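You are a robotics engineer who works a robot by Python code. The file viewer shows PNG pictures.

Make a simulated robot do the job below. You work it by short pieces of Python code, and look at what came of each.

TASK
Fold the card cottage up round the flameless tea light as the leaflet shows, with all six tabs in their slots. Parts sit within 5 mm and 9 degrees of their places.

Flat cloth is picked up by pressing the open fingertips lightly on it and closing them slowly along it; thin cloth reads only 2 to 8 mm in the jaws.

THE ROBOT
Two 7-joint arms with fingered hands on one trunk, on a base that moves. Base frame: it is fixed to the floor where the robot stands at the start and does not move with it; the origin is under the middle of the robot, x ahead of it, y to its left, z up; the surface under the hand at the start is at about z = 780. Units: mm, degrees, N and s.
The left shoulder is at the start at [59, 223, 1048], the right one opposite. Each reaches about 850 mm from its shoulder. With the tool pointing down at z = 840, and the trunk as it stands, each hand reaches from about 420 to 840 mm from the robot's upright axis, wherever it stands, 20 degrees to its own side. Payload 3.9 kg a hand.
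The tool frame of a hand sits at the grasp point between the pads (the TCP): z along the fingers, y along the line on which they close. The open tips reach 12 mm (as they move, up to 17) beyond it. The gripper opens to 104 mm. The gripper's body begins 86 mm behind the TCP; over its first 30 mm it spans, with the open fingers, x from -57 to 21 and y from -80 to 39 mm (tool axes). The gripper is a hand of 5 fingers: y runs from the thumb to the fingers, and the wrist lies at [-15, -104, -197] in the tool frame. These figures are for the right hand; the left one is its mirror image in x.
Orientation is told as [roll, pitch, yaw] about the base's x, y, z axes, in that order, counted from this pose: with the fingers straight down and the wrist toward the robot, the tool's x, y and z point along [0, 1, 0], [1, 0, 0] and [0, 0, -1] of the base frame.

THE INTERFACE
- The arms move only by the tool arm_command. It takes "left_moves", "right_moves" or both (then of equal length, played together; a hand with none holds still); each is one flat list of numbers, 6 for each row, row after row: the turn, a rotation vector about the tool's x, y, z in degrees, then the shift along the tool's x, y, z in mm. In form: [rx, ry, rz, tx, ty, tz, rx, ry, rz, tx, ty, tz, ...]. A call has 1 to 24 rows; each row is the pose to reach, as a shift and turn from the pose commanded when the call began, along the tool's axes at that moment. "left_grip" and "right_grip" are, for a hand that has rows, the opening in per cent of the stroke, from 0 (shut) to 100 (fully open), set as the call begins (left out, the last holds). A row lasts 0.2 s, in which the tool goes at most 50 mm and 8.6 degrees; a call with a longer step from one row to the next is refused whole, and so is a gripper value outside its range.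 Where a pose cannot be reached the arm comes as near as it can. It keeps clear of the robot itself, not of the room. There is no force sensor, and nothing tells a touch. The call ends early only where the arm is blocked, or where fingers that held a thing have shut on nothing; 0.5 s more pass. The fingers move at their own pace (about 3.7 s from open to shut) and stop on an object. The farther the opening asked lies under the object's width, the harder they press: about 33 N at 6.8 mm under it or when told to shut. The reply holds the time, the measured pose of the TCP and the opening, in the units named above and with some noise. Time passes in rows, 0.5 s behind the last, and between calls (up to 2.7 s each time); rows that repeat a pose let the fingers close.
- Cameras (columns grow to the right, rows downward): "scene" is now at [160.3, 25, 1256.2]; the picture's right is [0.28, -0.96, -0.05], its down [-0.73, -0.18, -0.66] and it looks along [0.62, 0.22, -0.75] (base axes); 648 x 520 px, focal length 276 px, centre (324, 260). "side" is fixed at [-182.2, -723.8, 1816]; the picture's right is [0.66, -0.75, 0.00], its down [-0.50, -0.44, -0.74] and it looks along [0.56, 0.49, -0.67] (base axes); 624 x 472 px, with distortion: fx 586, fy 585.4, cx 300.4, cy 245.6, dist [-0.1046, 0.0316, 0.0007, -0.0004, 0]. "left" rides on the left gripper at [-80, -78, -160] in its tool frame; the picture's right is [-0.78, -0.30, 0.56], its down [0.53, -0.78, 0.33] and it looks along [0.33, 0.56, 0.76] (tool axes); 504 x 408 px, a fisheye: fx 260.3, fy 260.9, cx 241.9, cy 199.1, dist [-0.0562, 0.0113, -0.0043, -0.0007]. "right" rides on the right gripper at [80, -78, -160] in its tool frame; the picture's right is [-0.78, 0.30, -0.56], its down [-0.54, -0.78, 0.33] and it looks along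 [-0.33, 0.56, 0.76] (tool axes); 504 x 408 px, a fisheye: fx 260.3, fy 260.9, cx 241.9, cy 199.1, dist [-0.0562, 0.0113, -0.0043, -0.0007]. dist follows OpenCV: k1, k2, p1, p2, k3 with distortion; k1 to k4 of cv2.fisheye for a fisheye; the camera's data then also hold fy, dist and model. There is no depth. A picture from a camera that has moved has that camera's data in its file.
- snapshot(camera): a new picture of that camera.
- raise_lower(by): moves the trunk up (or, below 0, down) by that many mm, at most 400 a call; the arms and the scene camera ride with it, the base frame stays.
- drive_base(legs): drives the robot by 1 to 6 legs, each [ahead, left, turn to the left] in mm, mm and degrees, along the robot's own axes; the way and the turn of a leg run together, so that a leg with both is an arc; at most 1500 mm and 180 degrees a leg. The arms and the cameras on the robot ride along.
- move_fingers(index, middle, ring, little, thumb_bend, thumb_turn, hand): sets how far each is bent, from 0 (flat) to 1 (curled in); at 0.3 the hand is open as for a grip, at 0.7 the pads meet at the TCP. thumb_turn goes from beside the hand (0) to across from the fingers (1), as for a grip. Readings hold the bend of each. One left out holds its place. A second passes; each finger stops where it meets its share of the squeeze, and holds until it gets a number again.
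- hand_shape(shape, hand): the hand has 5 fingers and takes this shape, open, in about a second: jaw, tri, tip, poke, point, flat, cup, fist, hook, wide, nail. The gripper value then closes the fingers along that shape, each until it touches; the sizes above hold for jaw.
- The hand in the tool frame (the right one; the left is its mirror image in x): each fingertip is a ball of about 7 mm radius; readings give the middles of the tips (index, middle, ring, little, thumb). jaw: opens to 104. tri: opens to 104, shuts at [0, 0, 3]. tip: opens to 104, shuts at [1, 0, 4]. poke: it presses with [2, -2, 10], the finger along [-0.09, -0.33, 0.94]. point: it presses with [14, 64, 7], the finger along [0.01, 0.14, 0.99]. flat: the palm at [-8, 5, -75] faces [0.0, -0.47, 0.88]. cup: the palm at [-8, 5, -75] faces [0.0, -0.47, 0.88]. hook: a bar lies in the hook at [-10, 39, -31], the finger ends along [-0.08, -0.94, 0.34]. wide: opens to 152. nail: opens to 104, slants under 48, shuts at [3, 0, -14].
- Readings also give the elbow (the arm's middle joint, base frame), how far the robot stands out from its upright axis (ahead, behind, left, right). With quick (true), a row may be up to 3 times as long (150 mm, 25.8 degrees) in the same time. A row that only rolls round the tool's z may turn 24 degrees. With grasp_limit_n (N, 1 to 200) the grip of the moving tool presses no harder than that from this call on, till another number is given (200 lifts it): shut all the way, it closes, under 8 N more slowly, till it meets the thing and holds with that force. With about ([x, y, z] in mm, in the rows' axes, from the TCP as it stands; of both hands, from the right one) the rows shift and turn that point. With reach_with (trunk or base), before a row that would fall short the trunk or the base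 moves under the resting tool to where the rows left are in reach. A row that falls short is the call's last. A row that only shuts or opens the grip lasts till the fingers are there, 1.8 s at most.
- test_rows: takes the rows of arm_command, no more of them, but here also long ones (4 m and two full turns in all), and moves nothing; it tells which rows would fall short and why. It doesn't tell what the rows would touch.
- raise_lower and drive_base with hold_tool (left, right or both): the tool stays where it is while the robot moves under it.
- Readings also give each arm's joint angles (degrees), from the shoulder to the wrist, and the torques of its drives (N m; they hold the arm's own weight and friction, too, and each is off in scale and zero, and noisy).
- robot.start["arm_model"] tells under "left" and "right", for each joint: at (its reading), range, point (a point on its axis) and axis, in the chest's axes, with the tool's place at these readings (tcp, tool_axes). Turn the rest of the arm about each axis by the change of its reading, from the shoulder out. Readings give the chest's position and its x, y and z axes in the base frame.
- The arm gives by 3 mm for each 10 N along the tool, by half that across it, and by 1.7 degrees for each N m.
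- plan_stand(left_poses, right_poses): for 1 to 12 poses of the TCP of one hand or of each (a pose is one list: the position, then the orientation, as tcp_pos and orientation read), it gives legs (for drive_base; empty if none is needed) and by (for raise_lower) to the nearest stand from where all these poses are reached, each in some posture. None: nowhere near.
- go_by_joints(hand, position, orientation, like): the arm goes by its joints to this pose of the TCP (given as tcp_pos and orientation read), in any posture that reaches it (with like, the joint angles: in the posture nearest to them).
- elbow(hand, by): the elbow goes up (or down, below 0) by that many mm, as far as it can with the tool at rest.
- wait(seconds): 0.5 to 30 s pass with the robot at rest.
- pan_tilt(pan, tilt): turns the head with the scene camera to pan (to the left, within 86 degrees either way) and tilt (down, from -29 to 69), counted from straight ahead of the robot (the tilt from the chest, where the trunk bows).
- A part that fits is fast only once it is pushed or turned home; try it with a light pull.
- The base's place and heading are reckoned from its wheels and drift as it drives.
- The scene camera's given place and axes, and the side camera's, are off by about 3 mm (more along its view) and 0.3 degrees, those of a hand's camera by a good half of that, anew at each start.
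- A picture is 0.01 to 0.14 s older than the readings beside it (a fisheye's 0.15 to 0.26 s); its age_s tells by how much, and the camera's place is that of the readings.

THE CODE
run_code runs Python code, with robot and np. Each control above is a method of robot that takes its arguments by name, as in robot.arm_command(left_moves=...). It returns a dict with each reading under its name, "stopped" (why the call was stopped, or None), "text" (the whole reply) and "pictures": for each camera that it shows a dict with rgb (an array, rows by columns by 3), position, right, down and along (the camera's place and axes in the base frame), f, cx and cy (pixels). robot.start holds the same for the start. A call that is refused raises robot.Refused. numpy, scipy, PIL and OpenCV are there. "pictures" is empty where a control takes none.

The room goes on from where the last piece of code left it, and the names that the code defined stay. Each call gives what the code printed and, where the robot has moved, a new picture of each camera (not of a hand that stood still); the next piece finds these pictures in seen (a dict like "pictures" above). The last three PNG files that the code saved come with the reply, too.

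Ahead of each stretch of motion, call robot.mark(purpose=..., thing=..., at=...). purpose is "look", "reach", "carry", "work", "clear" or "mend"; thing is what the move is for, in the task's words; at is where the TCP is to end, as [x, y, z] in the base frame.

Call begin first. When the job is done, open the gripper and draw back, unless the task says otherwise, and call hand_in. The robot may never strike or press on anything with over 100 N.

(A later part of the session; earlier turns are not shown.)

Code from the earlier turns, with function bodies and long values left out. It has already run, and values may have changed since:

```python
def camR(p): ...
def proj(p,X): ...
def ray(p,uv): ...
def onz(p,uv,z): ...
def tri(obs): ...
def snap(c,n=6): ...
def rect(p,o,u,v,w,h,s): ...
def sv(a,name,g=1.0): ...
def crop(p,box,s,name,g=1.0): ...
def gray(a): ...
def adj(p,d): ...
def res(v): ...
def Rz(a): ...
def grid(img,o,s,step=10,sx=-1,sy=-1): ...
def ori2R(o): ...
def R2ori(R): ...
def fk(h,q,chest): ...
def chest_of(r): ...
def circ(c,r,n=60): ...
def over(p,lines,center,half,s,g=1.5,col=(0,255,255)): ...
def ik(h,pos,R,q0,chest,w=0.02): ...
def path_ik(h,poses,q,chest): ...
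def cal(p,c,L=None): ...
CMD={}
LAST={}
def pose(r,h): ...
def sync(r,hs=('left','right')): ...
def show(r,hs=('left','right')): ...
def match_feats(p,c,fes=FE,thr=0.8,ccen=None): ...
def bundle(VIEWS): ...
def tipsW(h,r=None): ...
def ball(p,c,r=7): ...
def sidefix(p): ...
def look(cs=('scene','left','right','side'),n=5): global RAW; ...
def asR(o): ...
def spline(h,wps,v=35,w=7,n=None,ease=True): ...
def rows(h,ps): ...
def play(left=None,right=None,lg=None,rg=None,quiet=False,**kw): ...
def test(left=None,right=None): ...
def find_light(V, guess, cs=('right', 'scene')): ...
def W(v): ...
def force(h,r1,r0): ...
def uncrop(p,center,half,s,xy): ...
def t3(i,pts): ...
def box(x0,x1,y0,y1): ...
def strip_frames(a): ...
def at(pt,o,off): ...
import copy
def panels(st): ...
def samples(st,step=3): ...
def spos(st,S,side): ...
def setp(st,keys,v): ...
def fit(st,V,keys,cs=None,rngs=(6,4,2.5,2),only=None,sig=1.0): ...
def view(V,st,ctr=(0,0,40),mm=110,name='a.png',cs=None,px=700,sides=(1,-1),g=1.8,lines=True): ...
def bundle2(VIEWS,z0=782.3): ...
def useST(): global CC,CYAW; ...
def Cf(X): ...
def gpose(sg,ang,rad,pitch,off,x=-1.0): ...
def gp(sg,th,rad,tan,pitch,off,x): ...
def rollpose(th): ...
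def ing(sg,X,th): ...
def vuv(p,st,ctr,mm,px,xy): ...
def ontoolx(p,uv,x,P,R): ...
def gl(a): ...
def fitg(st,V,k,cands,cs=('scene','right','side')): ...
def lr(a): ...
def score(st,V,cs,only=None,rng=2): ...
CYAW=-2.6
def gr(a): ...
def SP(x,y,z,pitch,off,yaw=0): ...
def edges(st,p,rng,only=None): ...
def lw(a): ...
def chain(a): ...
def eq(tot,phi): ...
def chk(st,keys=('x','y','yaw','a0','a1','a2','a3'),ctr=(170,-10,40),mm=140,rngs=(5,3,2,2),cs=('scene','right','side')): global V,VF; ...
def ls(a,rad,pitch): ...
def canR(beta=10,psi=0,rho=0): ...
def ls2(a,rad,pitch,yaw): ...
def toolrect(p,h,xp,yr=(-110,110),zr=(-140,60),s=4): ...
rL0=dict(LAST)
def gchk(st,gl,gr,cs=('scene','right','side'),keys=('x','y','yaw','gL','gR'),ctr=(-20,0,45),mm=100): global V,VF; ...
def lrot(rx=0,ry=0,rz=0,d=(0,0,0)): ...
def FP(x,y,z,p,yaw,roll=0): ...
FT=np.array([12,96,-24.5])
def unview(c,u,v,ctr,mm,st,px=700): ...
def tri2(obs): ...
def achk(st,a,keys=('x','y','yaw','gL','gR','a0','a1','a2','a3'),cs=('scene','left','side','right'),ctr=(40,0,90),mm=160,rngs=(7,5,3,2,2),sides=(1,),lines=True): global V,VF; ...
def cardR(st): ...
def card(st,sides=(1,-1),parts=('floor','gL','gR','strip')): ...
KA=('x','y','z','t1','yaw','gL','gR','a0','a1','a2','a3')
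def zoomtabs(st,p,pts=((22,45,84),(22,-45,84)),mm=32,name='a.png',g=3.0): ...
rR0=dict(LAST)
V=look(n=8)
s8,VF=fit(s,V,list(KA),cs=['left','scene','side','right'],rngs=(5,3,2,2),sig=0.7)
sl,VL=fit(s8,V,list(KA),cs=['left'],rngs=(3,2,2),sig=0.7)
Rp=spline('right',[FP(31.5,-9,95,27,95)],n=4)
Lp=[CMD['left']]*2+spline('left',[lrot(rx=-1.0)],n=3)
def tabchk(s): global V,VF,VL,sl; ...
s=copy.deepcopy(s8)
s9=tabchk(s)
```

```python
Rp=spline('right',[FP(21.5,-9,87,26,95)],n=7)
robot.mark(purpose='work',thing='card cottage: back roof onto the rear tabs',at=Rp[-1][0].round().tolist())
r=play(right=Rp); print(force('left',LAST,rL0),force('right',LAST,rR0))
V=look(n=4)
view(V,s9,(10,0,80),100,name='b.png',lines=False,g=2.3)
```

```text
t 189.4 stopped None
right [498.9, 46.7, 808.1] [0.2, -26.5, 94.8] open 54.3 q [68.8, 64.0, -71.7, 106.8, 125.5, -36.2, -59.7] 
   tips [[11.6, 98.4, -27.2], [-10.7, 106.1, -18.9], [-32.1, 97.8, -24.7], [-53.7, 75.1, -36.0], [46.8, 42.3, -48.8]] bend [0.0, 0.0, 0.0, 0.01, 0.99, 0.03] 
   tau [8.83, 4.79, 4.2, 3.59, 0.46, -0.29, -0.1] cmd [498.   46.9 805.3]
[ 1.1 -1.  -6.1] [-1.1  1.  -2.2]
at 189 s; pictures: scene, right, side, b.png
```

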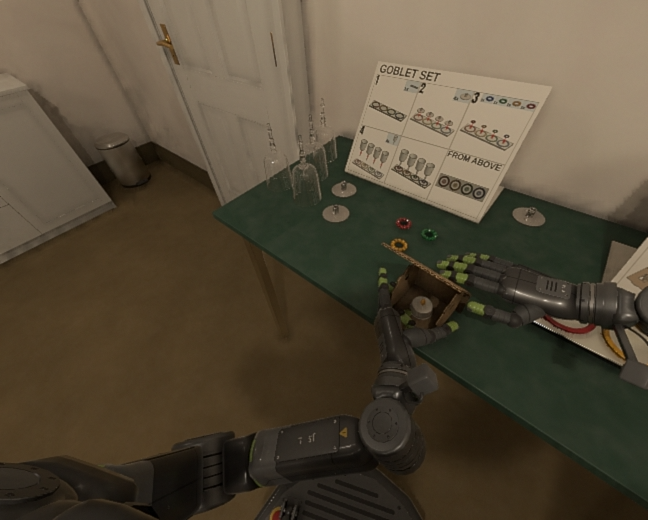

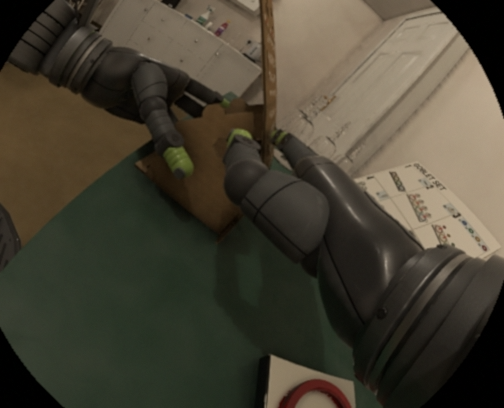

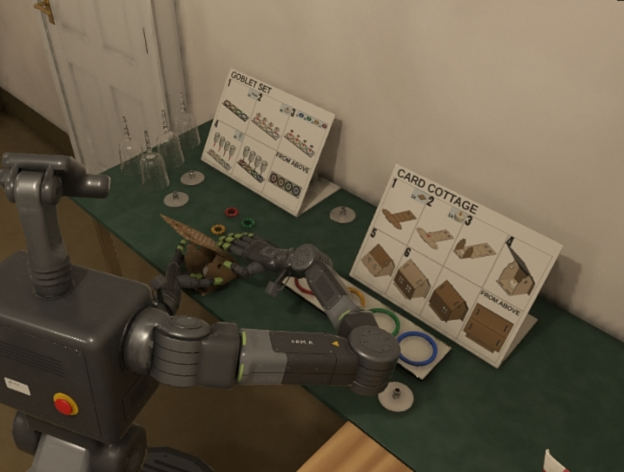

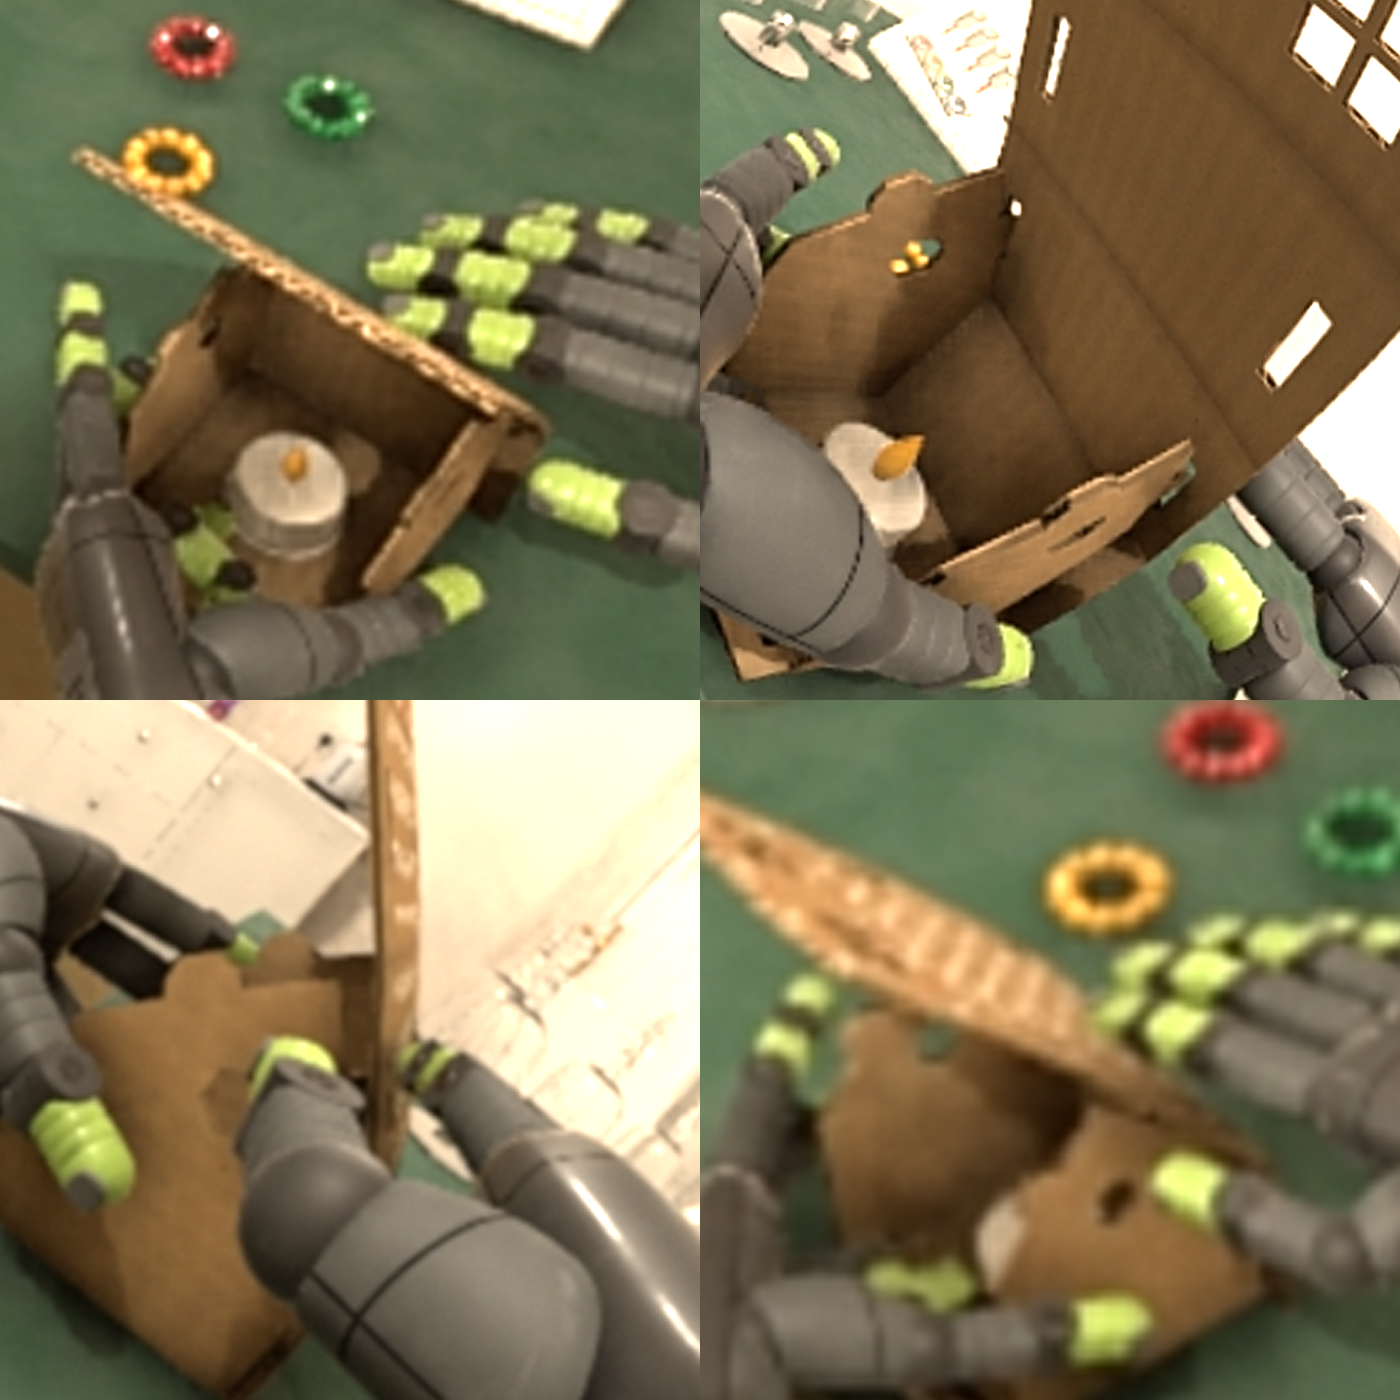

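```python
s=copy.deepcopy(s9); s['a']=[90,40,4,1]; s['c'][0]=459
s10,VF=fit(s,V,list(KA),cs=['left','scene','side','right'],rngs=(6,4,3,2,2),sig=0.7)
Rp=spline('right',[FP(18,-9,82.5,26,95)],n=4)
robot.mark(purpose='work',thing='card cottage: back roof onto the rear tabs',at=Rp[-1][0].round().tolist())
r=play(right=Rp); print(force('left',LAST,rL0),force('right',LAST,rR0))
V=look(n=4)
s=copy.deepcopy(s10); s['a']=[90,44,4,1]
s11,VF=fit(s,V,list(KA),cs=['left','scene','side','right'],rngs=(6,4,3,2,2),sig=0.7)
view(VF,s11,(0,0,90),125,name='a.png',lines=True,g=2.3,sides=(1,))
view(V,s11,(10,0,80),90,name='b.png',lines=False,g=2.3)
```

```text
{'c': [457.0, 130.4, 783.8], 'yaw': -8.0, 'gL': 90.8, 'gR': 90.0, 'a': [91.4, 35.2, 3.6, 1.1], 'tilt': [0.0, -1.5]} sd {'x': 0.9, 'y': 0.6, 'z': 0.5, 't1': 0.2, 'yaw': 0.1, 'gL': 0.2, 'gR': 0.1, 'a0': 0.4, 'a1': 0.7, 'a2': 0.5, 'a3': 0.4} {'left': (220, [-1.2, 0.1, -0.1]), 'scene': (134, [-0.1, -0.5, 0.2]), 'side': (173, [0.1, -0.0, 0.0]), 'right': (122, [1.2, 0.4, -0.1])} med 0.36
t 190.5 stopped None
right [497.9, 47.5, 803.3] [0.4, -26.8, 94.4] open 55.3 q [67.9, 64.1, -71.5, 107.1, 125.7, -35.2, -60.1] 
   tips [[10.9, 100.3, -29.6], [-10.7, 106.1, -18.9], [-32.1, 97.8, -24.7], [-53.7, 75.1, -36.0], [46.8, 42.3, -48.8]] bend [0.0, 0.0, 0.0, 0.01, 0.99, 0.03] 
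   tau [7.46, 3.69, 2.81, 4.52, 0.24, -0.8, -0.19] cmd [494.5  47.3 800.8]
[ 2.2 -1.2 -6. ] [-2.9  2.7 -5.6]
{'c': [456.4, 129.8, 783.7], 'yaw': -8.6, 'gL': 91.0, 'gR': 90.0, 'a': [93.7, 31.7, 4.7, 21.7], 'tilt': [0.0, -1.9]} sd {'x': 0.7, 'y': 0.6, 'z': 0.8, 't1': 0.2, 'yaw': 0.1, 'gL': 0.3, 'gR': 0.1, 'a0': 0.7, 'a1': 1.3, 'a2': 0.7, 'a3': 0.9} {'left': (162, [-1.0, 0.1, -0.7]), 'scene': (74, [0.1, -0.9, 0.0]), 'side': (132, [0.1, -0.0, -0.0]), 'right': (97, [0.3, 0.5, 0.7])} med 0.39
at 191 s; pictures: scene, right, side, a.png, b.png
```

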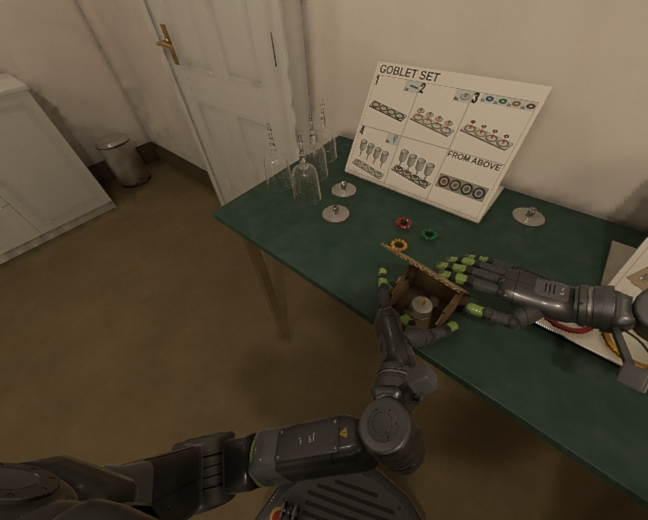

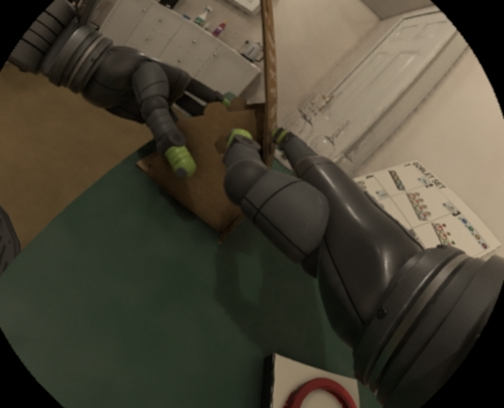

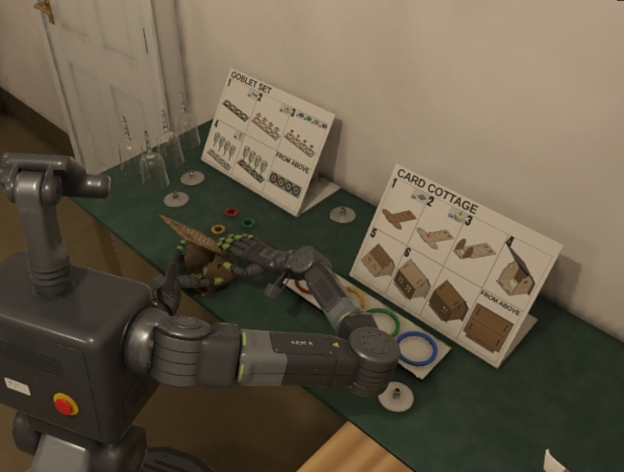

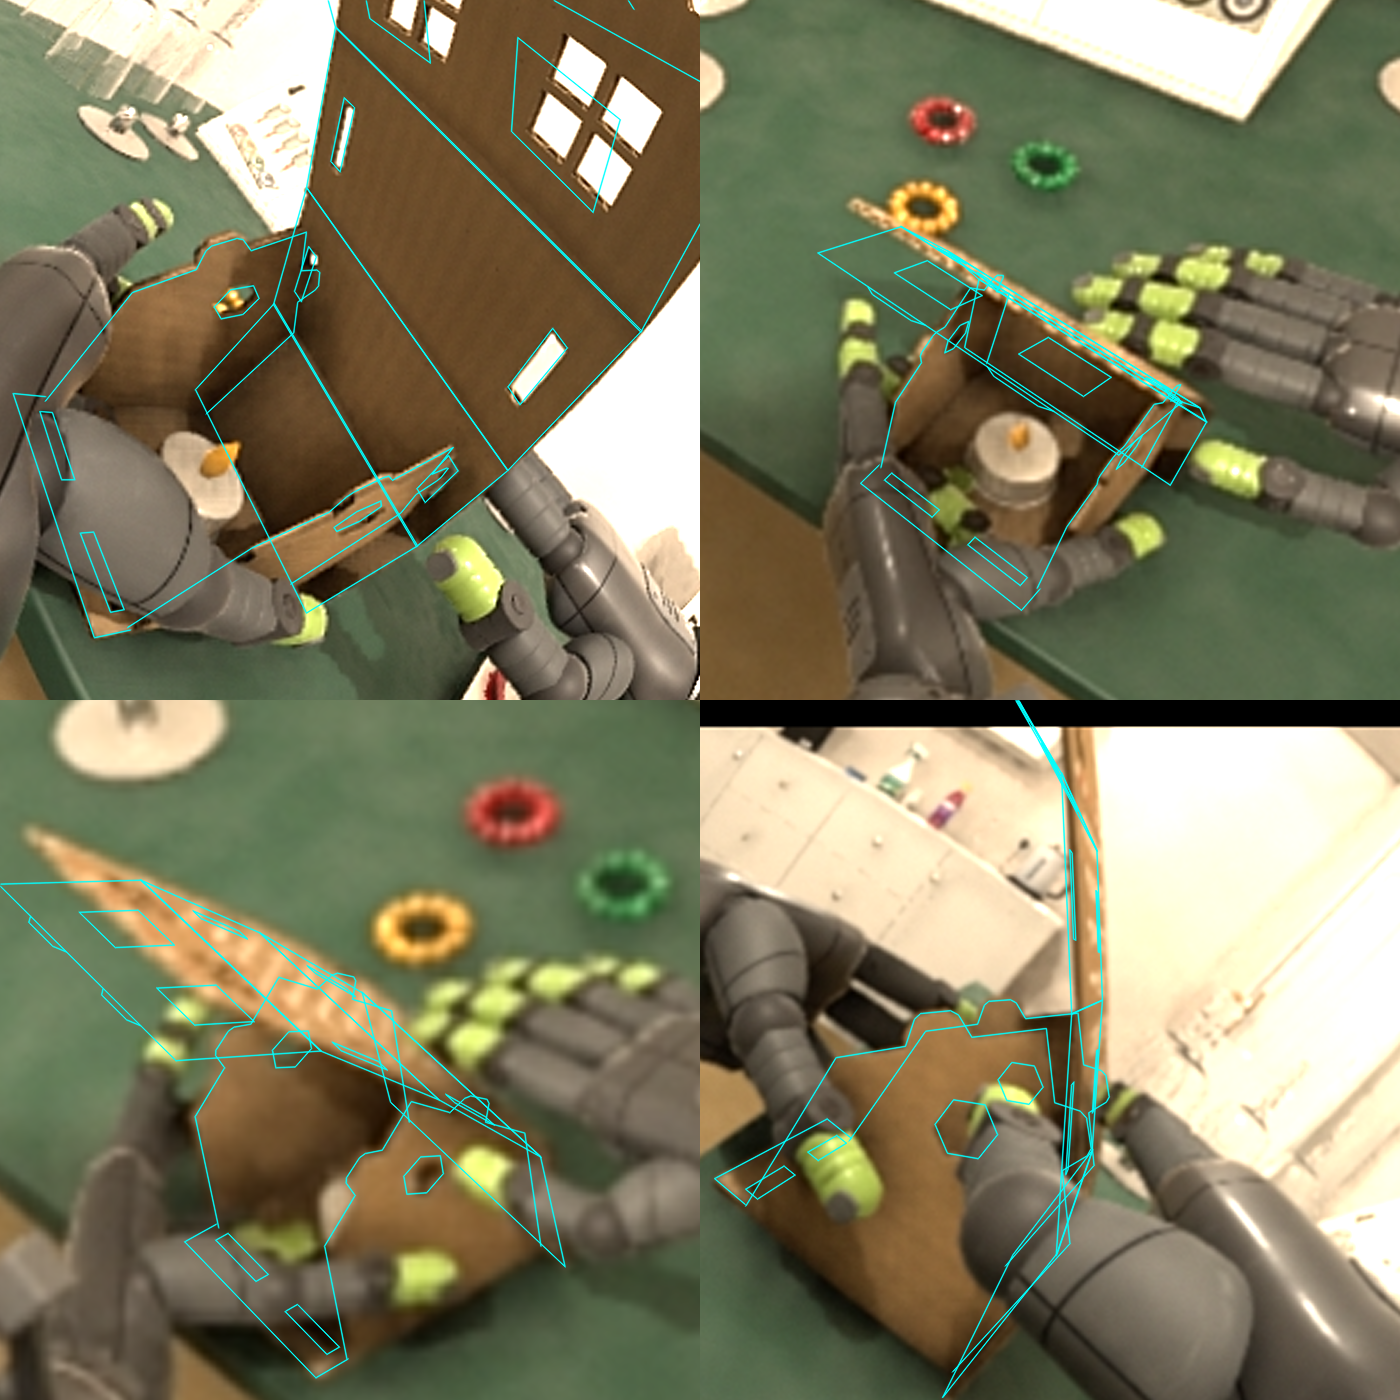

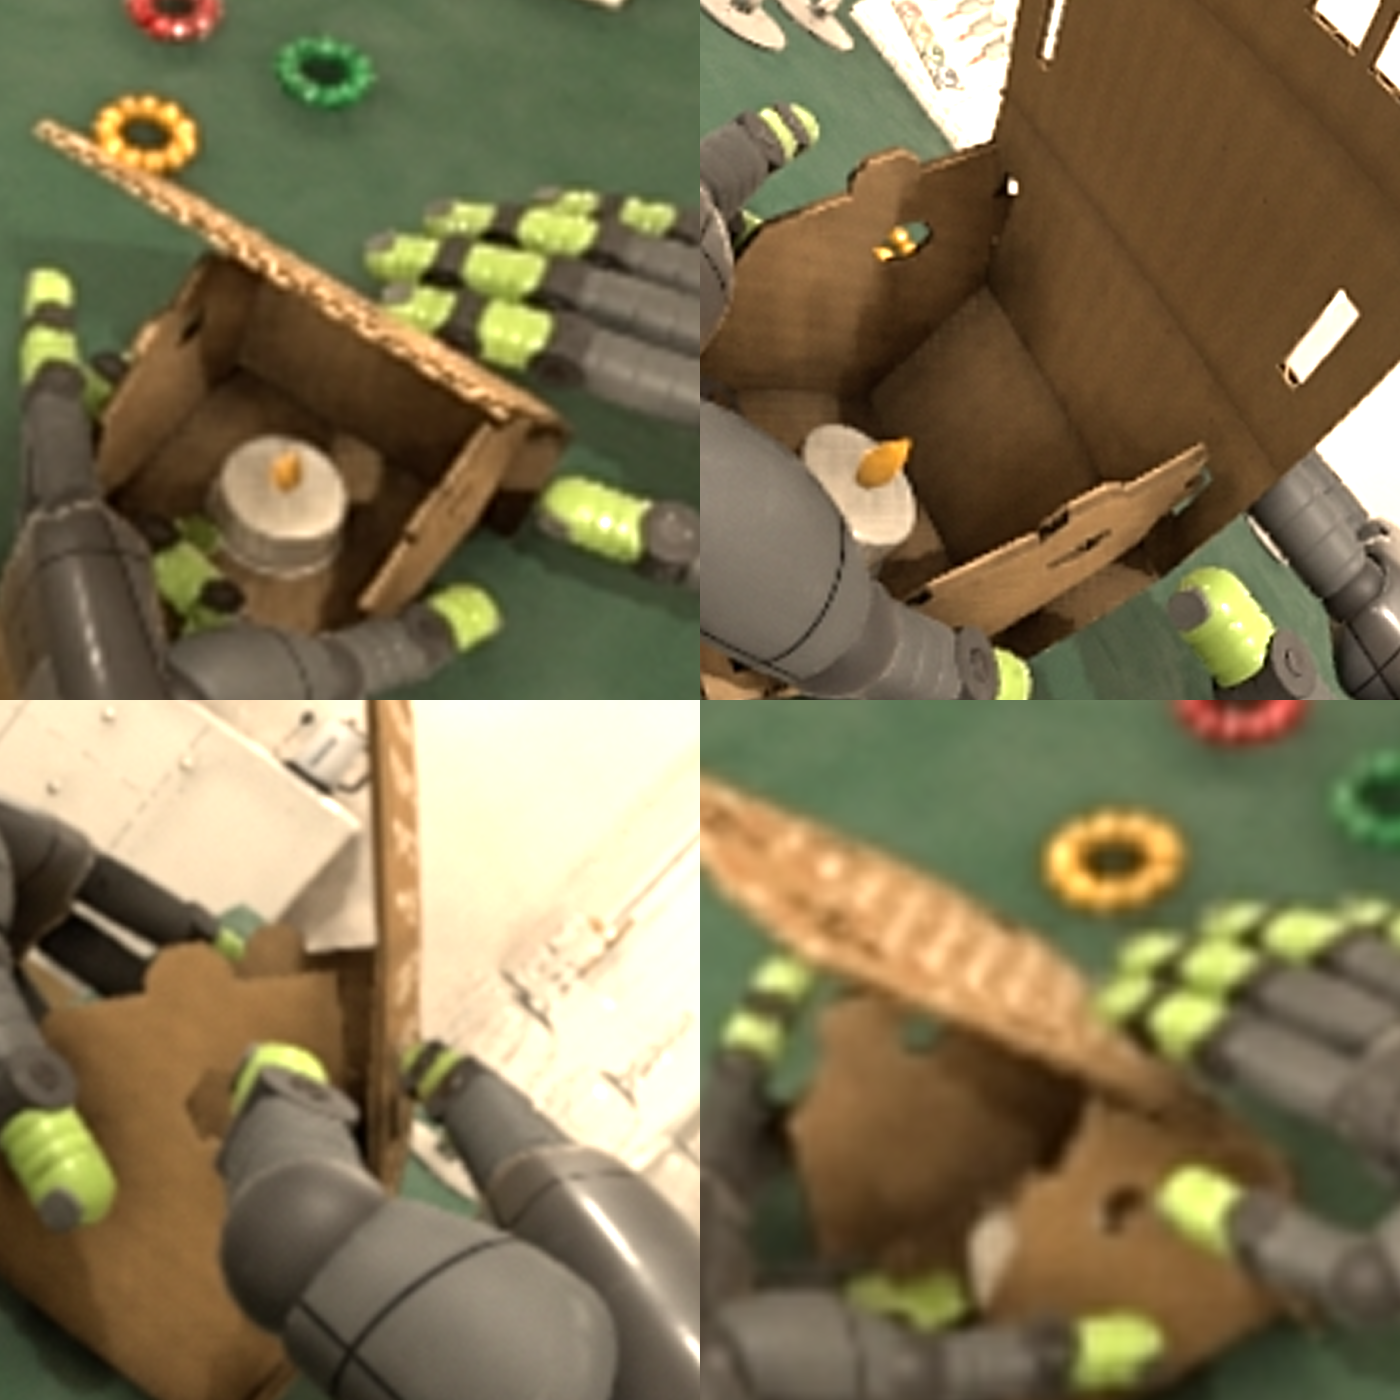

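```python
V=look(n=12)
s=copy.deepcopy(s10); s['yaw']=-8.5
s11,VF=fit(s,V,list(KA),cs=['left','scene','side','right'],rngs=(3,2,2),sig=0.7)
sl,VL=fit(s11,V,list(KA),cs=['left'],rngs=(3,2,2),sig=0.7)
zoomtabs(sl,VL['left'],g=3.5,mm=28)
zoomtabs(s11,VF['right'],pts=((15,-20,88),(40,-45,30)),mm=36,name='b.png',g=3)
print(((tipsW('right')-s11['c'])@cardR(s11)).round(1)); print(((tipsW('left')-s11['c'])@cardR(s11)).round(1))
```

```text
{'c': [456.4, 130.1, 783.7], 'yaw': -8.3, 'gL': 91.2, 'gR': 90.0, 'a': [91.1, 35.9, 3.2, 0.9], 'tilt': [0.0, -1.8]} sd {'x': 0.7, 'y': 0.6, 'z': 0.7, 't1': 0.2, 'yaw': 0.1, 'gL': 0.2, 'gR': 0.1, 'a0': 0.5, 'a1': 0.9, 'a2': 0.6, 'a3': 0.4} {'left': (220, [-0.6, -0.0, -0.4]), 'scene': (144, [-0.0, -0.6, -0.1]), 'side': (175, [0.1, -0.0, 0.0]), 'right': (115, [0.5, 0.8, 0.6])} med 0.33
{'c': [455.7, 131.1, 785.1], 'yaw': -7.9, 'gL': 92.5, 'gR': 89.7, 'a': [88.8, 38.7, 2.8, 1.0], 'tilt': [0.0, -2.1]} sd {'x': 1.2, 'y': 0.7, 'z': 0.9, 't1': 0.6, 'yaw': 0.1, 'gL': 0.6, 'gR': 0.2, 'a0': 1.6, 'a1': 2.3, 'a2': 1.3, 'a3': 0.7} {'left': (212, [0.0, -0.0, -0.0])} med 0.19
[[ 28.6  -3.9  90.5]
 [ 47.2  10.7  82.8]
 [ 70.3   5.7  83.4]
 [ 97.  -14.3  82.3]
 [  6.7 -70.8  82.4]]
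[[-16.8  86.7  62.1]
 [ -1.   53.6  32.5]
 [-68.2 -15.8  26.9]
 [-25.5  11.4   7.1]
 [-12.1 -63.7  39.1]]
at 191 s; pictures: a.png, b.png
```

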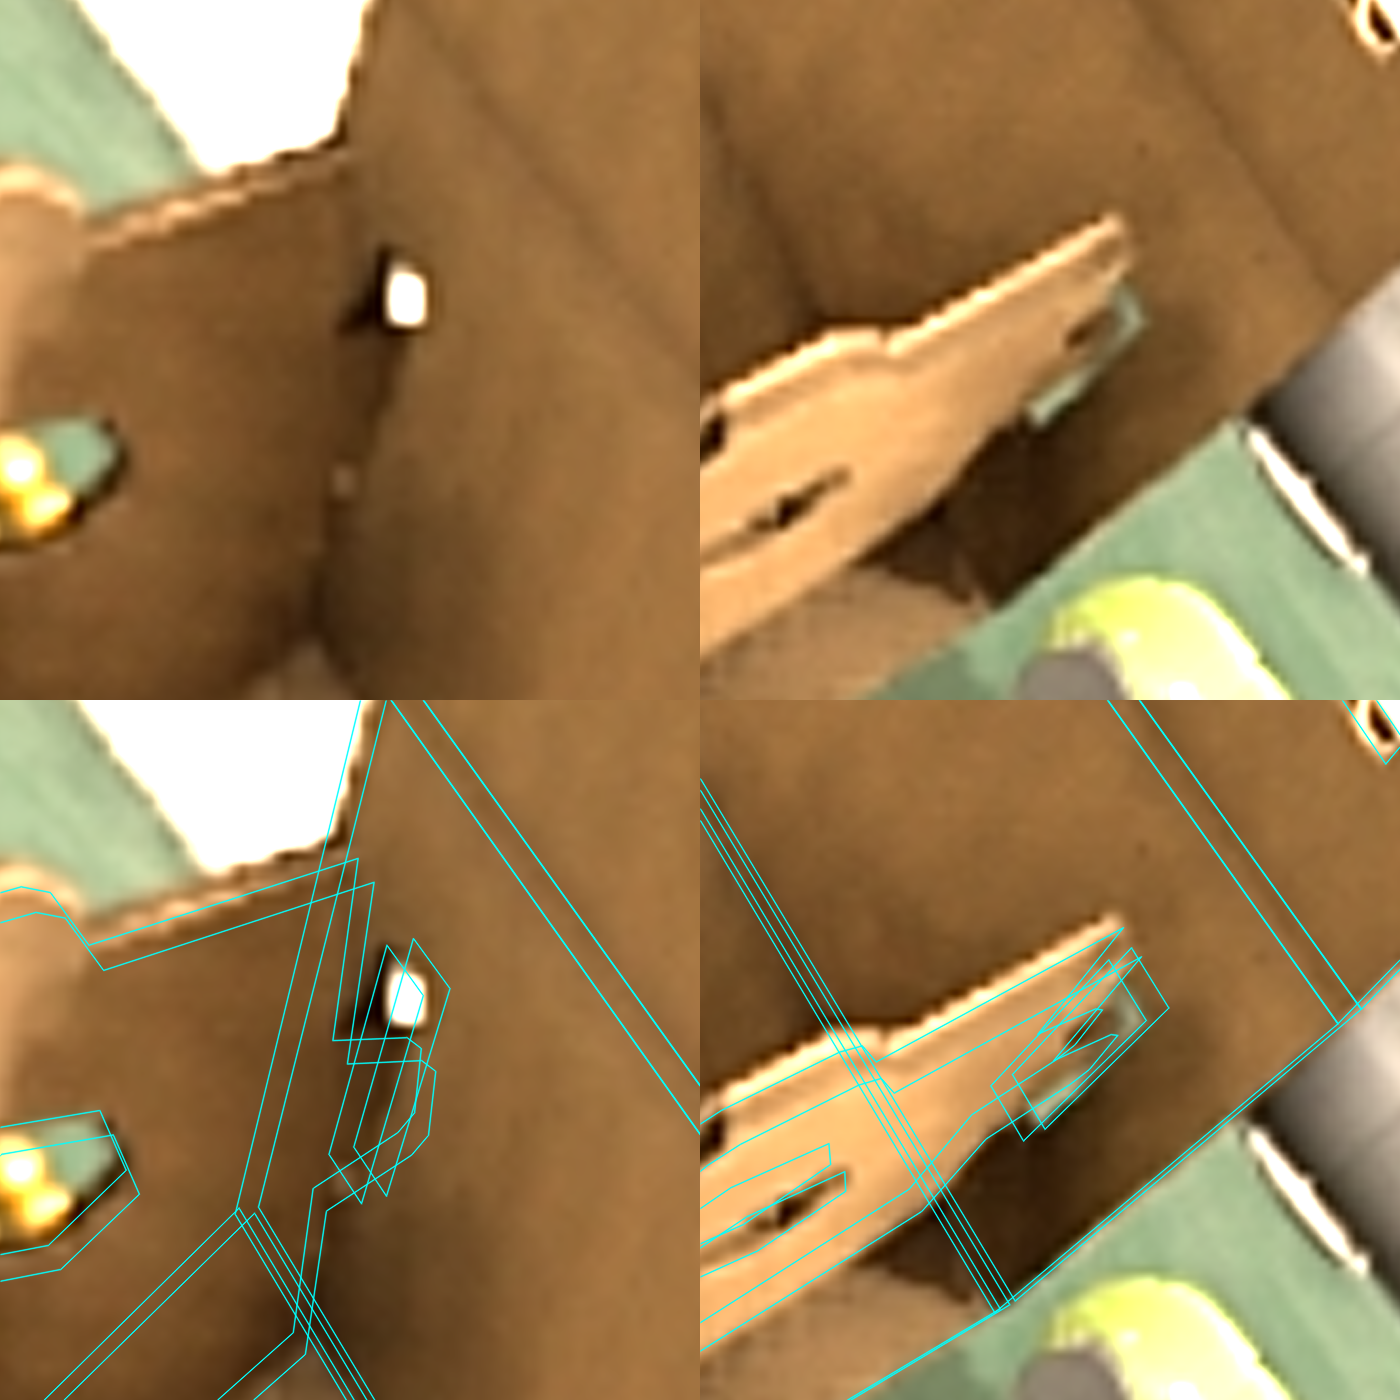

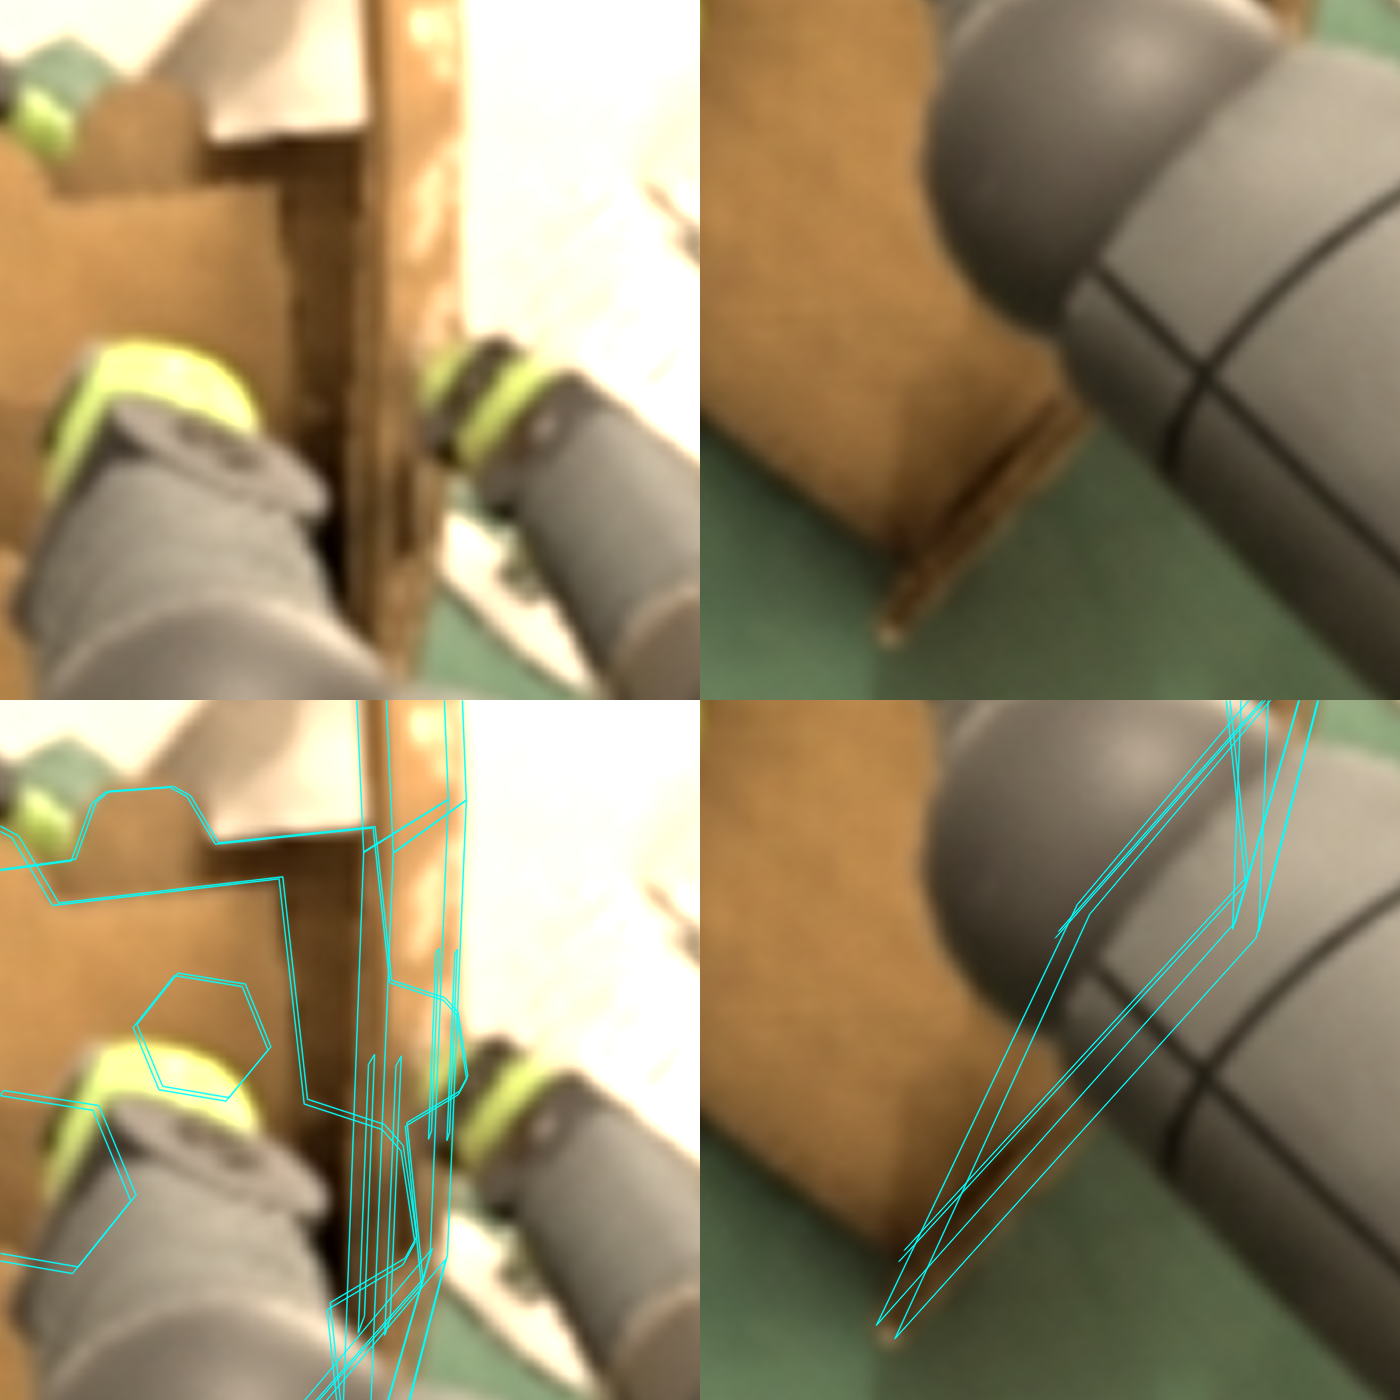

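```python
def WS(st,v): return st['c']+cardR(st)@np.array(v,float)
def roofpt(st,s,n,y,phi=None):
    P=chain(st['a']); t=np.radians(st['a'][0]+st['a'][1] if phi is None else phi)
    q=P[1]+s*np.array([np.cos(t),np.sin(t)])+n*np.array([np.sin(t),-np.cos(t)]); return WS(st,[q[0],y,q[1]])
Rp=spline('right',[at(roofpt(s11,34,7,-6),[0,-26,95],FT),at(roofpt(s11,53,9,-5),[0,-20,95],FT)],v=6,w=2)
robot.mark(purpose='work',thing='card cottage: back roof onto the rear tabs',at=Rp[-1][0].round().tolist())
r=play(right=Rp); print(force('left',LAST,rL0),force('right',LAST,rR0))
V=look(n=4)
s12,VF=fit(s11,V,list(KA),cs=['left','scene','side','right'],rngs=(6,4,3,2,2),sig=0.7)
view(VF,s12,(0,0,90),125,name='a.png',lines=True,g=2.3,sides=(1,)); print(((tipsW('right')-s12['c'])@cardR(s12)).round(1))
```

```text
t 193.3 stopped None
right [490.3, 43.1, 834.4] [0.0, -20.2, 95.0] open 52.8 q [77.2, 64.7, -74.3, 111.1, 115.4, -40.8, -44.5] 
   tips [[11.2, 97.1, -25.3], [-10.7, 106.1, -18.9], [-32.1, 97.8, -24.7], [-53.7, 75.1, -36.0], [46.8, 42.3, -48.8]] bend [0.0, 0.0, 0.0, 0.01, 0.99, 0.03] 
   tau [10.71, 3.55, 5.24, 1.77, 0.61, 0.63, 0.03] cmd [490.4  42.4 834.9]
[ 1.1  0.6 -5.4] [ 1.8  4.2 -0.8]
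{'c': [456.5, 129.7, 782.7], 'yaw': -8.4, 'gL': 90.6, 'gR': 90.0, 'a': [88.9, 39.3, 0.9, 1.4], 'tilt': [0.0, -0.7]} sd {'x': 0.7, 'y': 0.7, 'z': 0.6, 't1': 0.2, 'yaw': 0.1, 'gL': 0.2, 'gR': 0.1, 'a0': 0.5, 'a1': 0.8, 'a2': 0.6, 'a3': 0.4} {'left': (228, [-1.5, -0.4, -0.5]), 'scene': (171, [0.6, -0.4, 0.5]), 'side': (174, [-0.1, 0.1, -0.1]), 'right': (111, [0.3, 1.4, 0.1])} med 0.4
[[ 17.4  -3.2 108.8]
 [ 36.2  12.3 105.7]
 [ 59.3   7.7 108. ]
 [ 86.2 -11.8 110.5]
 [ -3.4 -69.4 112.2]]
at 193 s; pictures: scene, right, side, a.png
```

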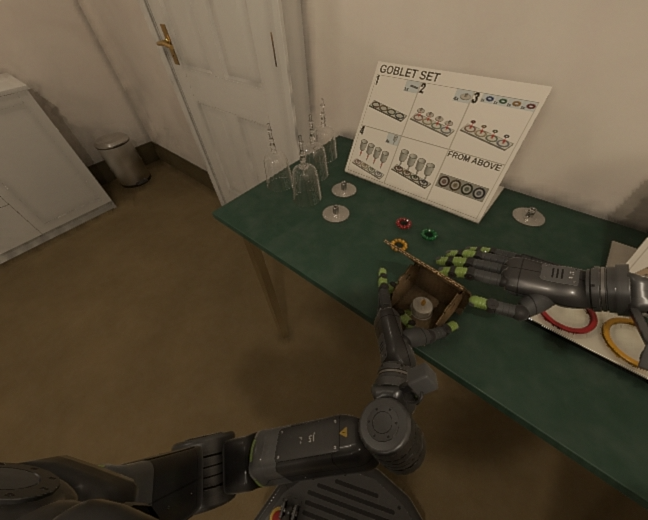

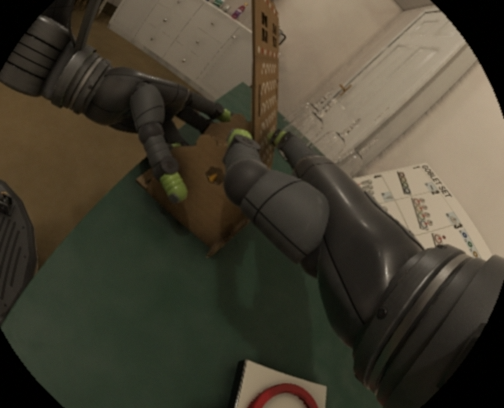

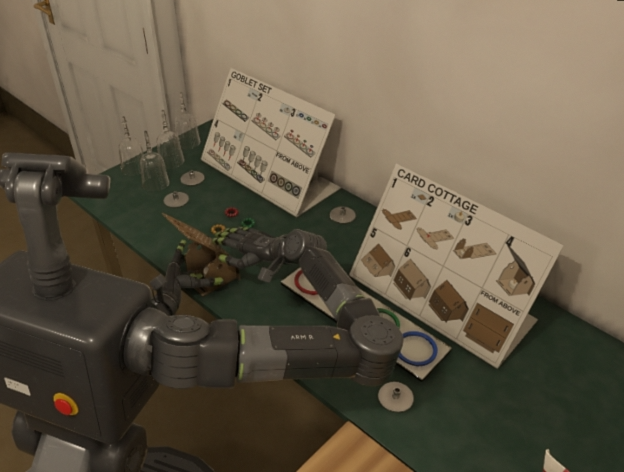

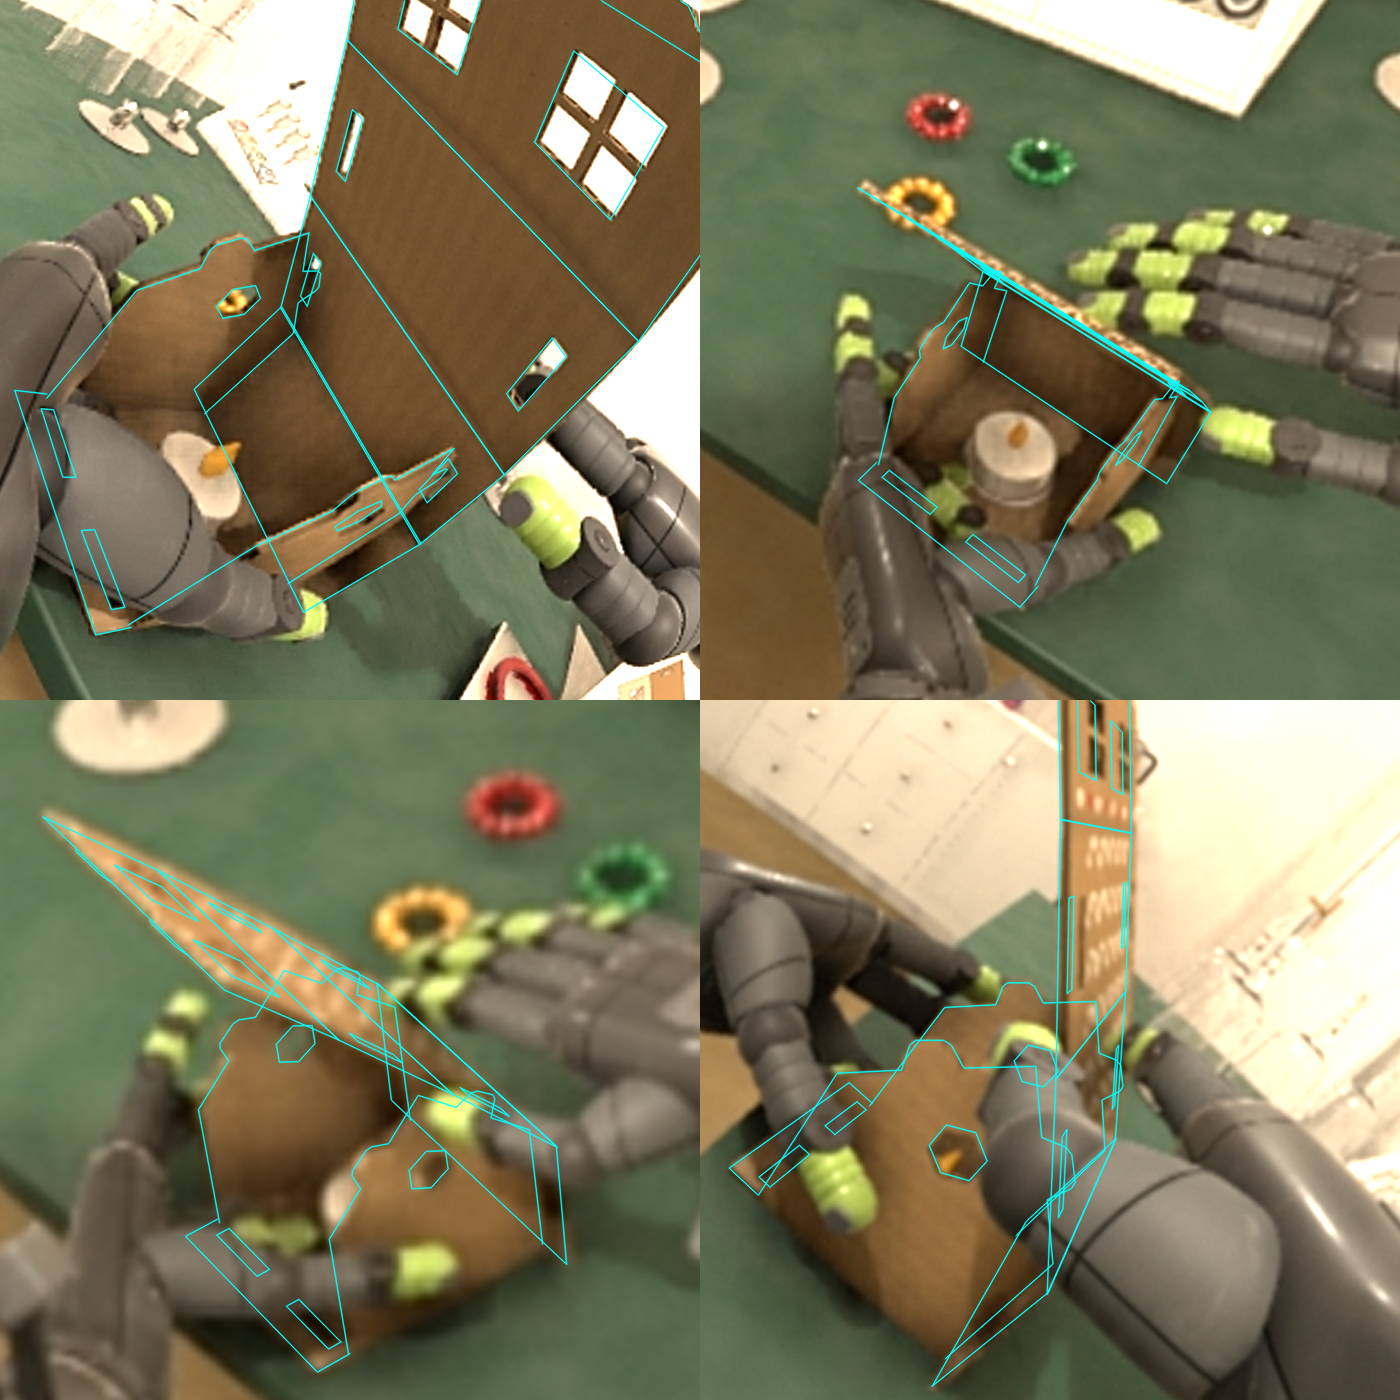

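```python
s12['tilt']=[0,0]; s12['c']=np.array([457.0,129.9,782.4]); ST=s12; useST(); rR1=dict(LAST)
def mv(h,d): p,R=CMD[h]; return p+Rz(CYAW)@np.array(d,float),R
Rp=spline('right',[mv('right',[-10,0,-13])],n=7)
robot.mark(purpose='work',thing='card cottage: back roof onto the rear tabs',at=Rp[-1][0].round().tolist())
r=play(right=Rp); print(force('left',LAST,rL0),force('right',LAST,rR1))
V=look(n=4); s=copy.deepcopy(s12); s['a']=[90,41,3,1]
s13,VF=fit(s,V,list(KA),cs=['left','scene','side','right'],rngs=(8,6,4,3,2,2),sig=0.7)
view(VF,s13,(0,0,90),125,name='a.png',lines=True,g=2.3,sides=(1,)); print(((tipsW('right')-s13['c'])@cardR(s13)).round(1))
```

```text
t 195.2 stopped None
right [483.2, 43.9, 822.7] [0.3, -21.2, 94.2] open 55.3 q [76.8, 65.4, -76.6, 112.5, 115.4, -37.3, -44.8] 
   tips [[10.8, 101.1, -30.5], [-10.7, 106.1, -18.9], [-32.1, 97.8, -24.7], [-53.7, 75.1, -36.0], [46.8, 42.3, -48.8]] bend [0.0, 0.0, 0.0, 0.01, 0.99, 0.03] 
   tau [7.59, 2.6, 3.02, 3.44, 0.29, -0.53, -0.22] cmd [480.5  43.9 821.9]
[ 3.1 -1.  -6.2] [-3.2  0.6 -6.2]
{'c': [454.9, 132.7, 784.8], 'yaw': -7.9, 'gL': 90.9, 'gR': 90.0, 'a': [90.0, 37.4, 2.5, 1.0], 'tilt': [0.0, -2.7]} sd {'x': 0.8, 'y': 0.5, 'z': 0.6, 't1': 0.2, 'yaw': 0.1, 'gL': 0.2, 'gR': 0.1, 'a0': 0.6, 'a1': 1.0, 'a2': 0.6, 'a3': 0.4} {'left': (217, [-0.6, 0.1, -0.5]), 'scene': (166, [0.0, -0.0, 0.2]), 'side': (164, [-0.1, -0.0, -0.1]), 'right': (113, [1.0, -0.1, 0.3])} med 0.36
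[[ 17.2  -5.  102.2]
 [ 35.9   8.2  92.2]
 [ 59.    3.1  93.5]
 [ 85.5 -17.   94.4]
 [ -5.1 -72.6  99.3]]
at 195 s; pictures: scene, right, side, a.png
```

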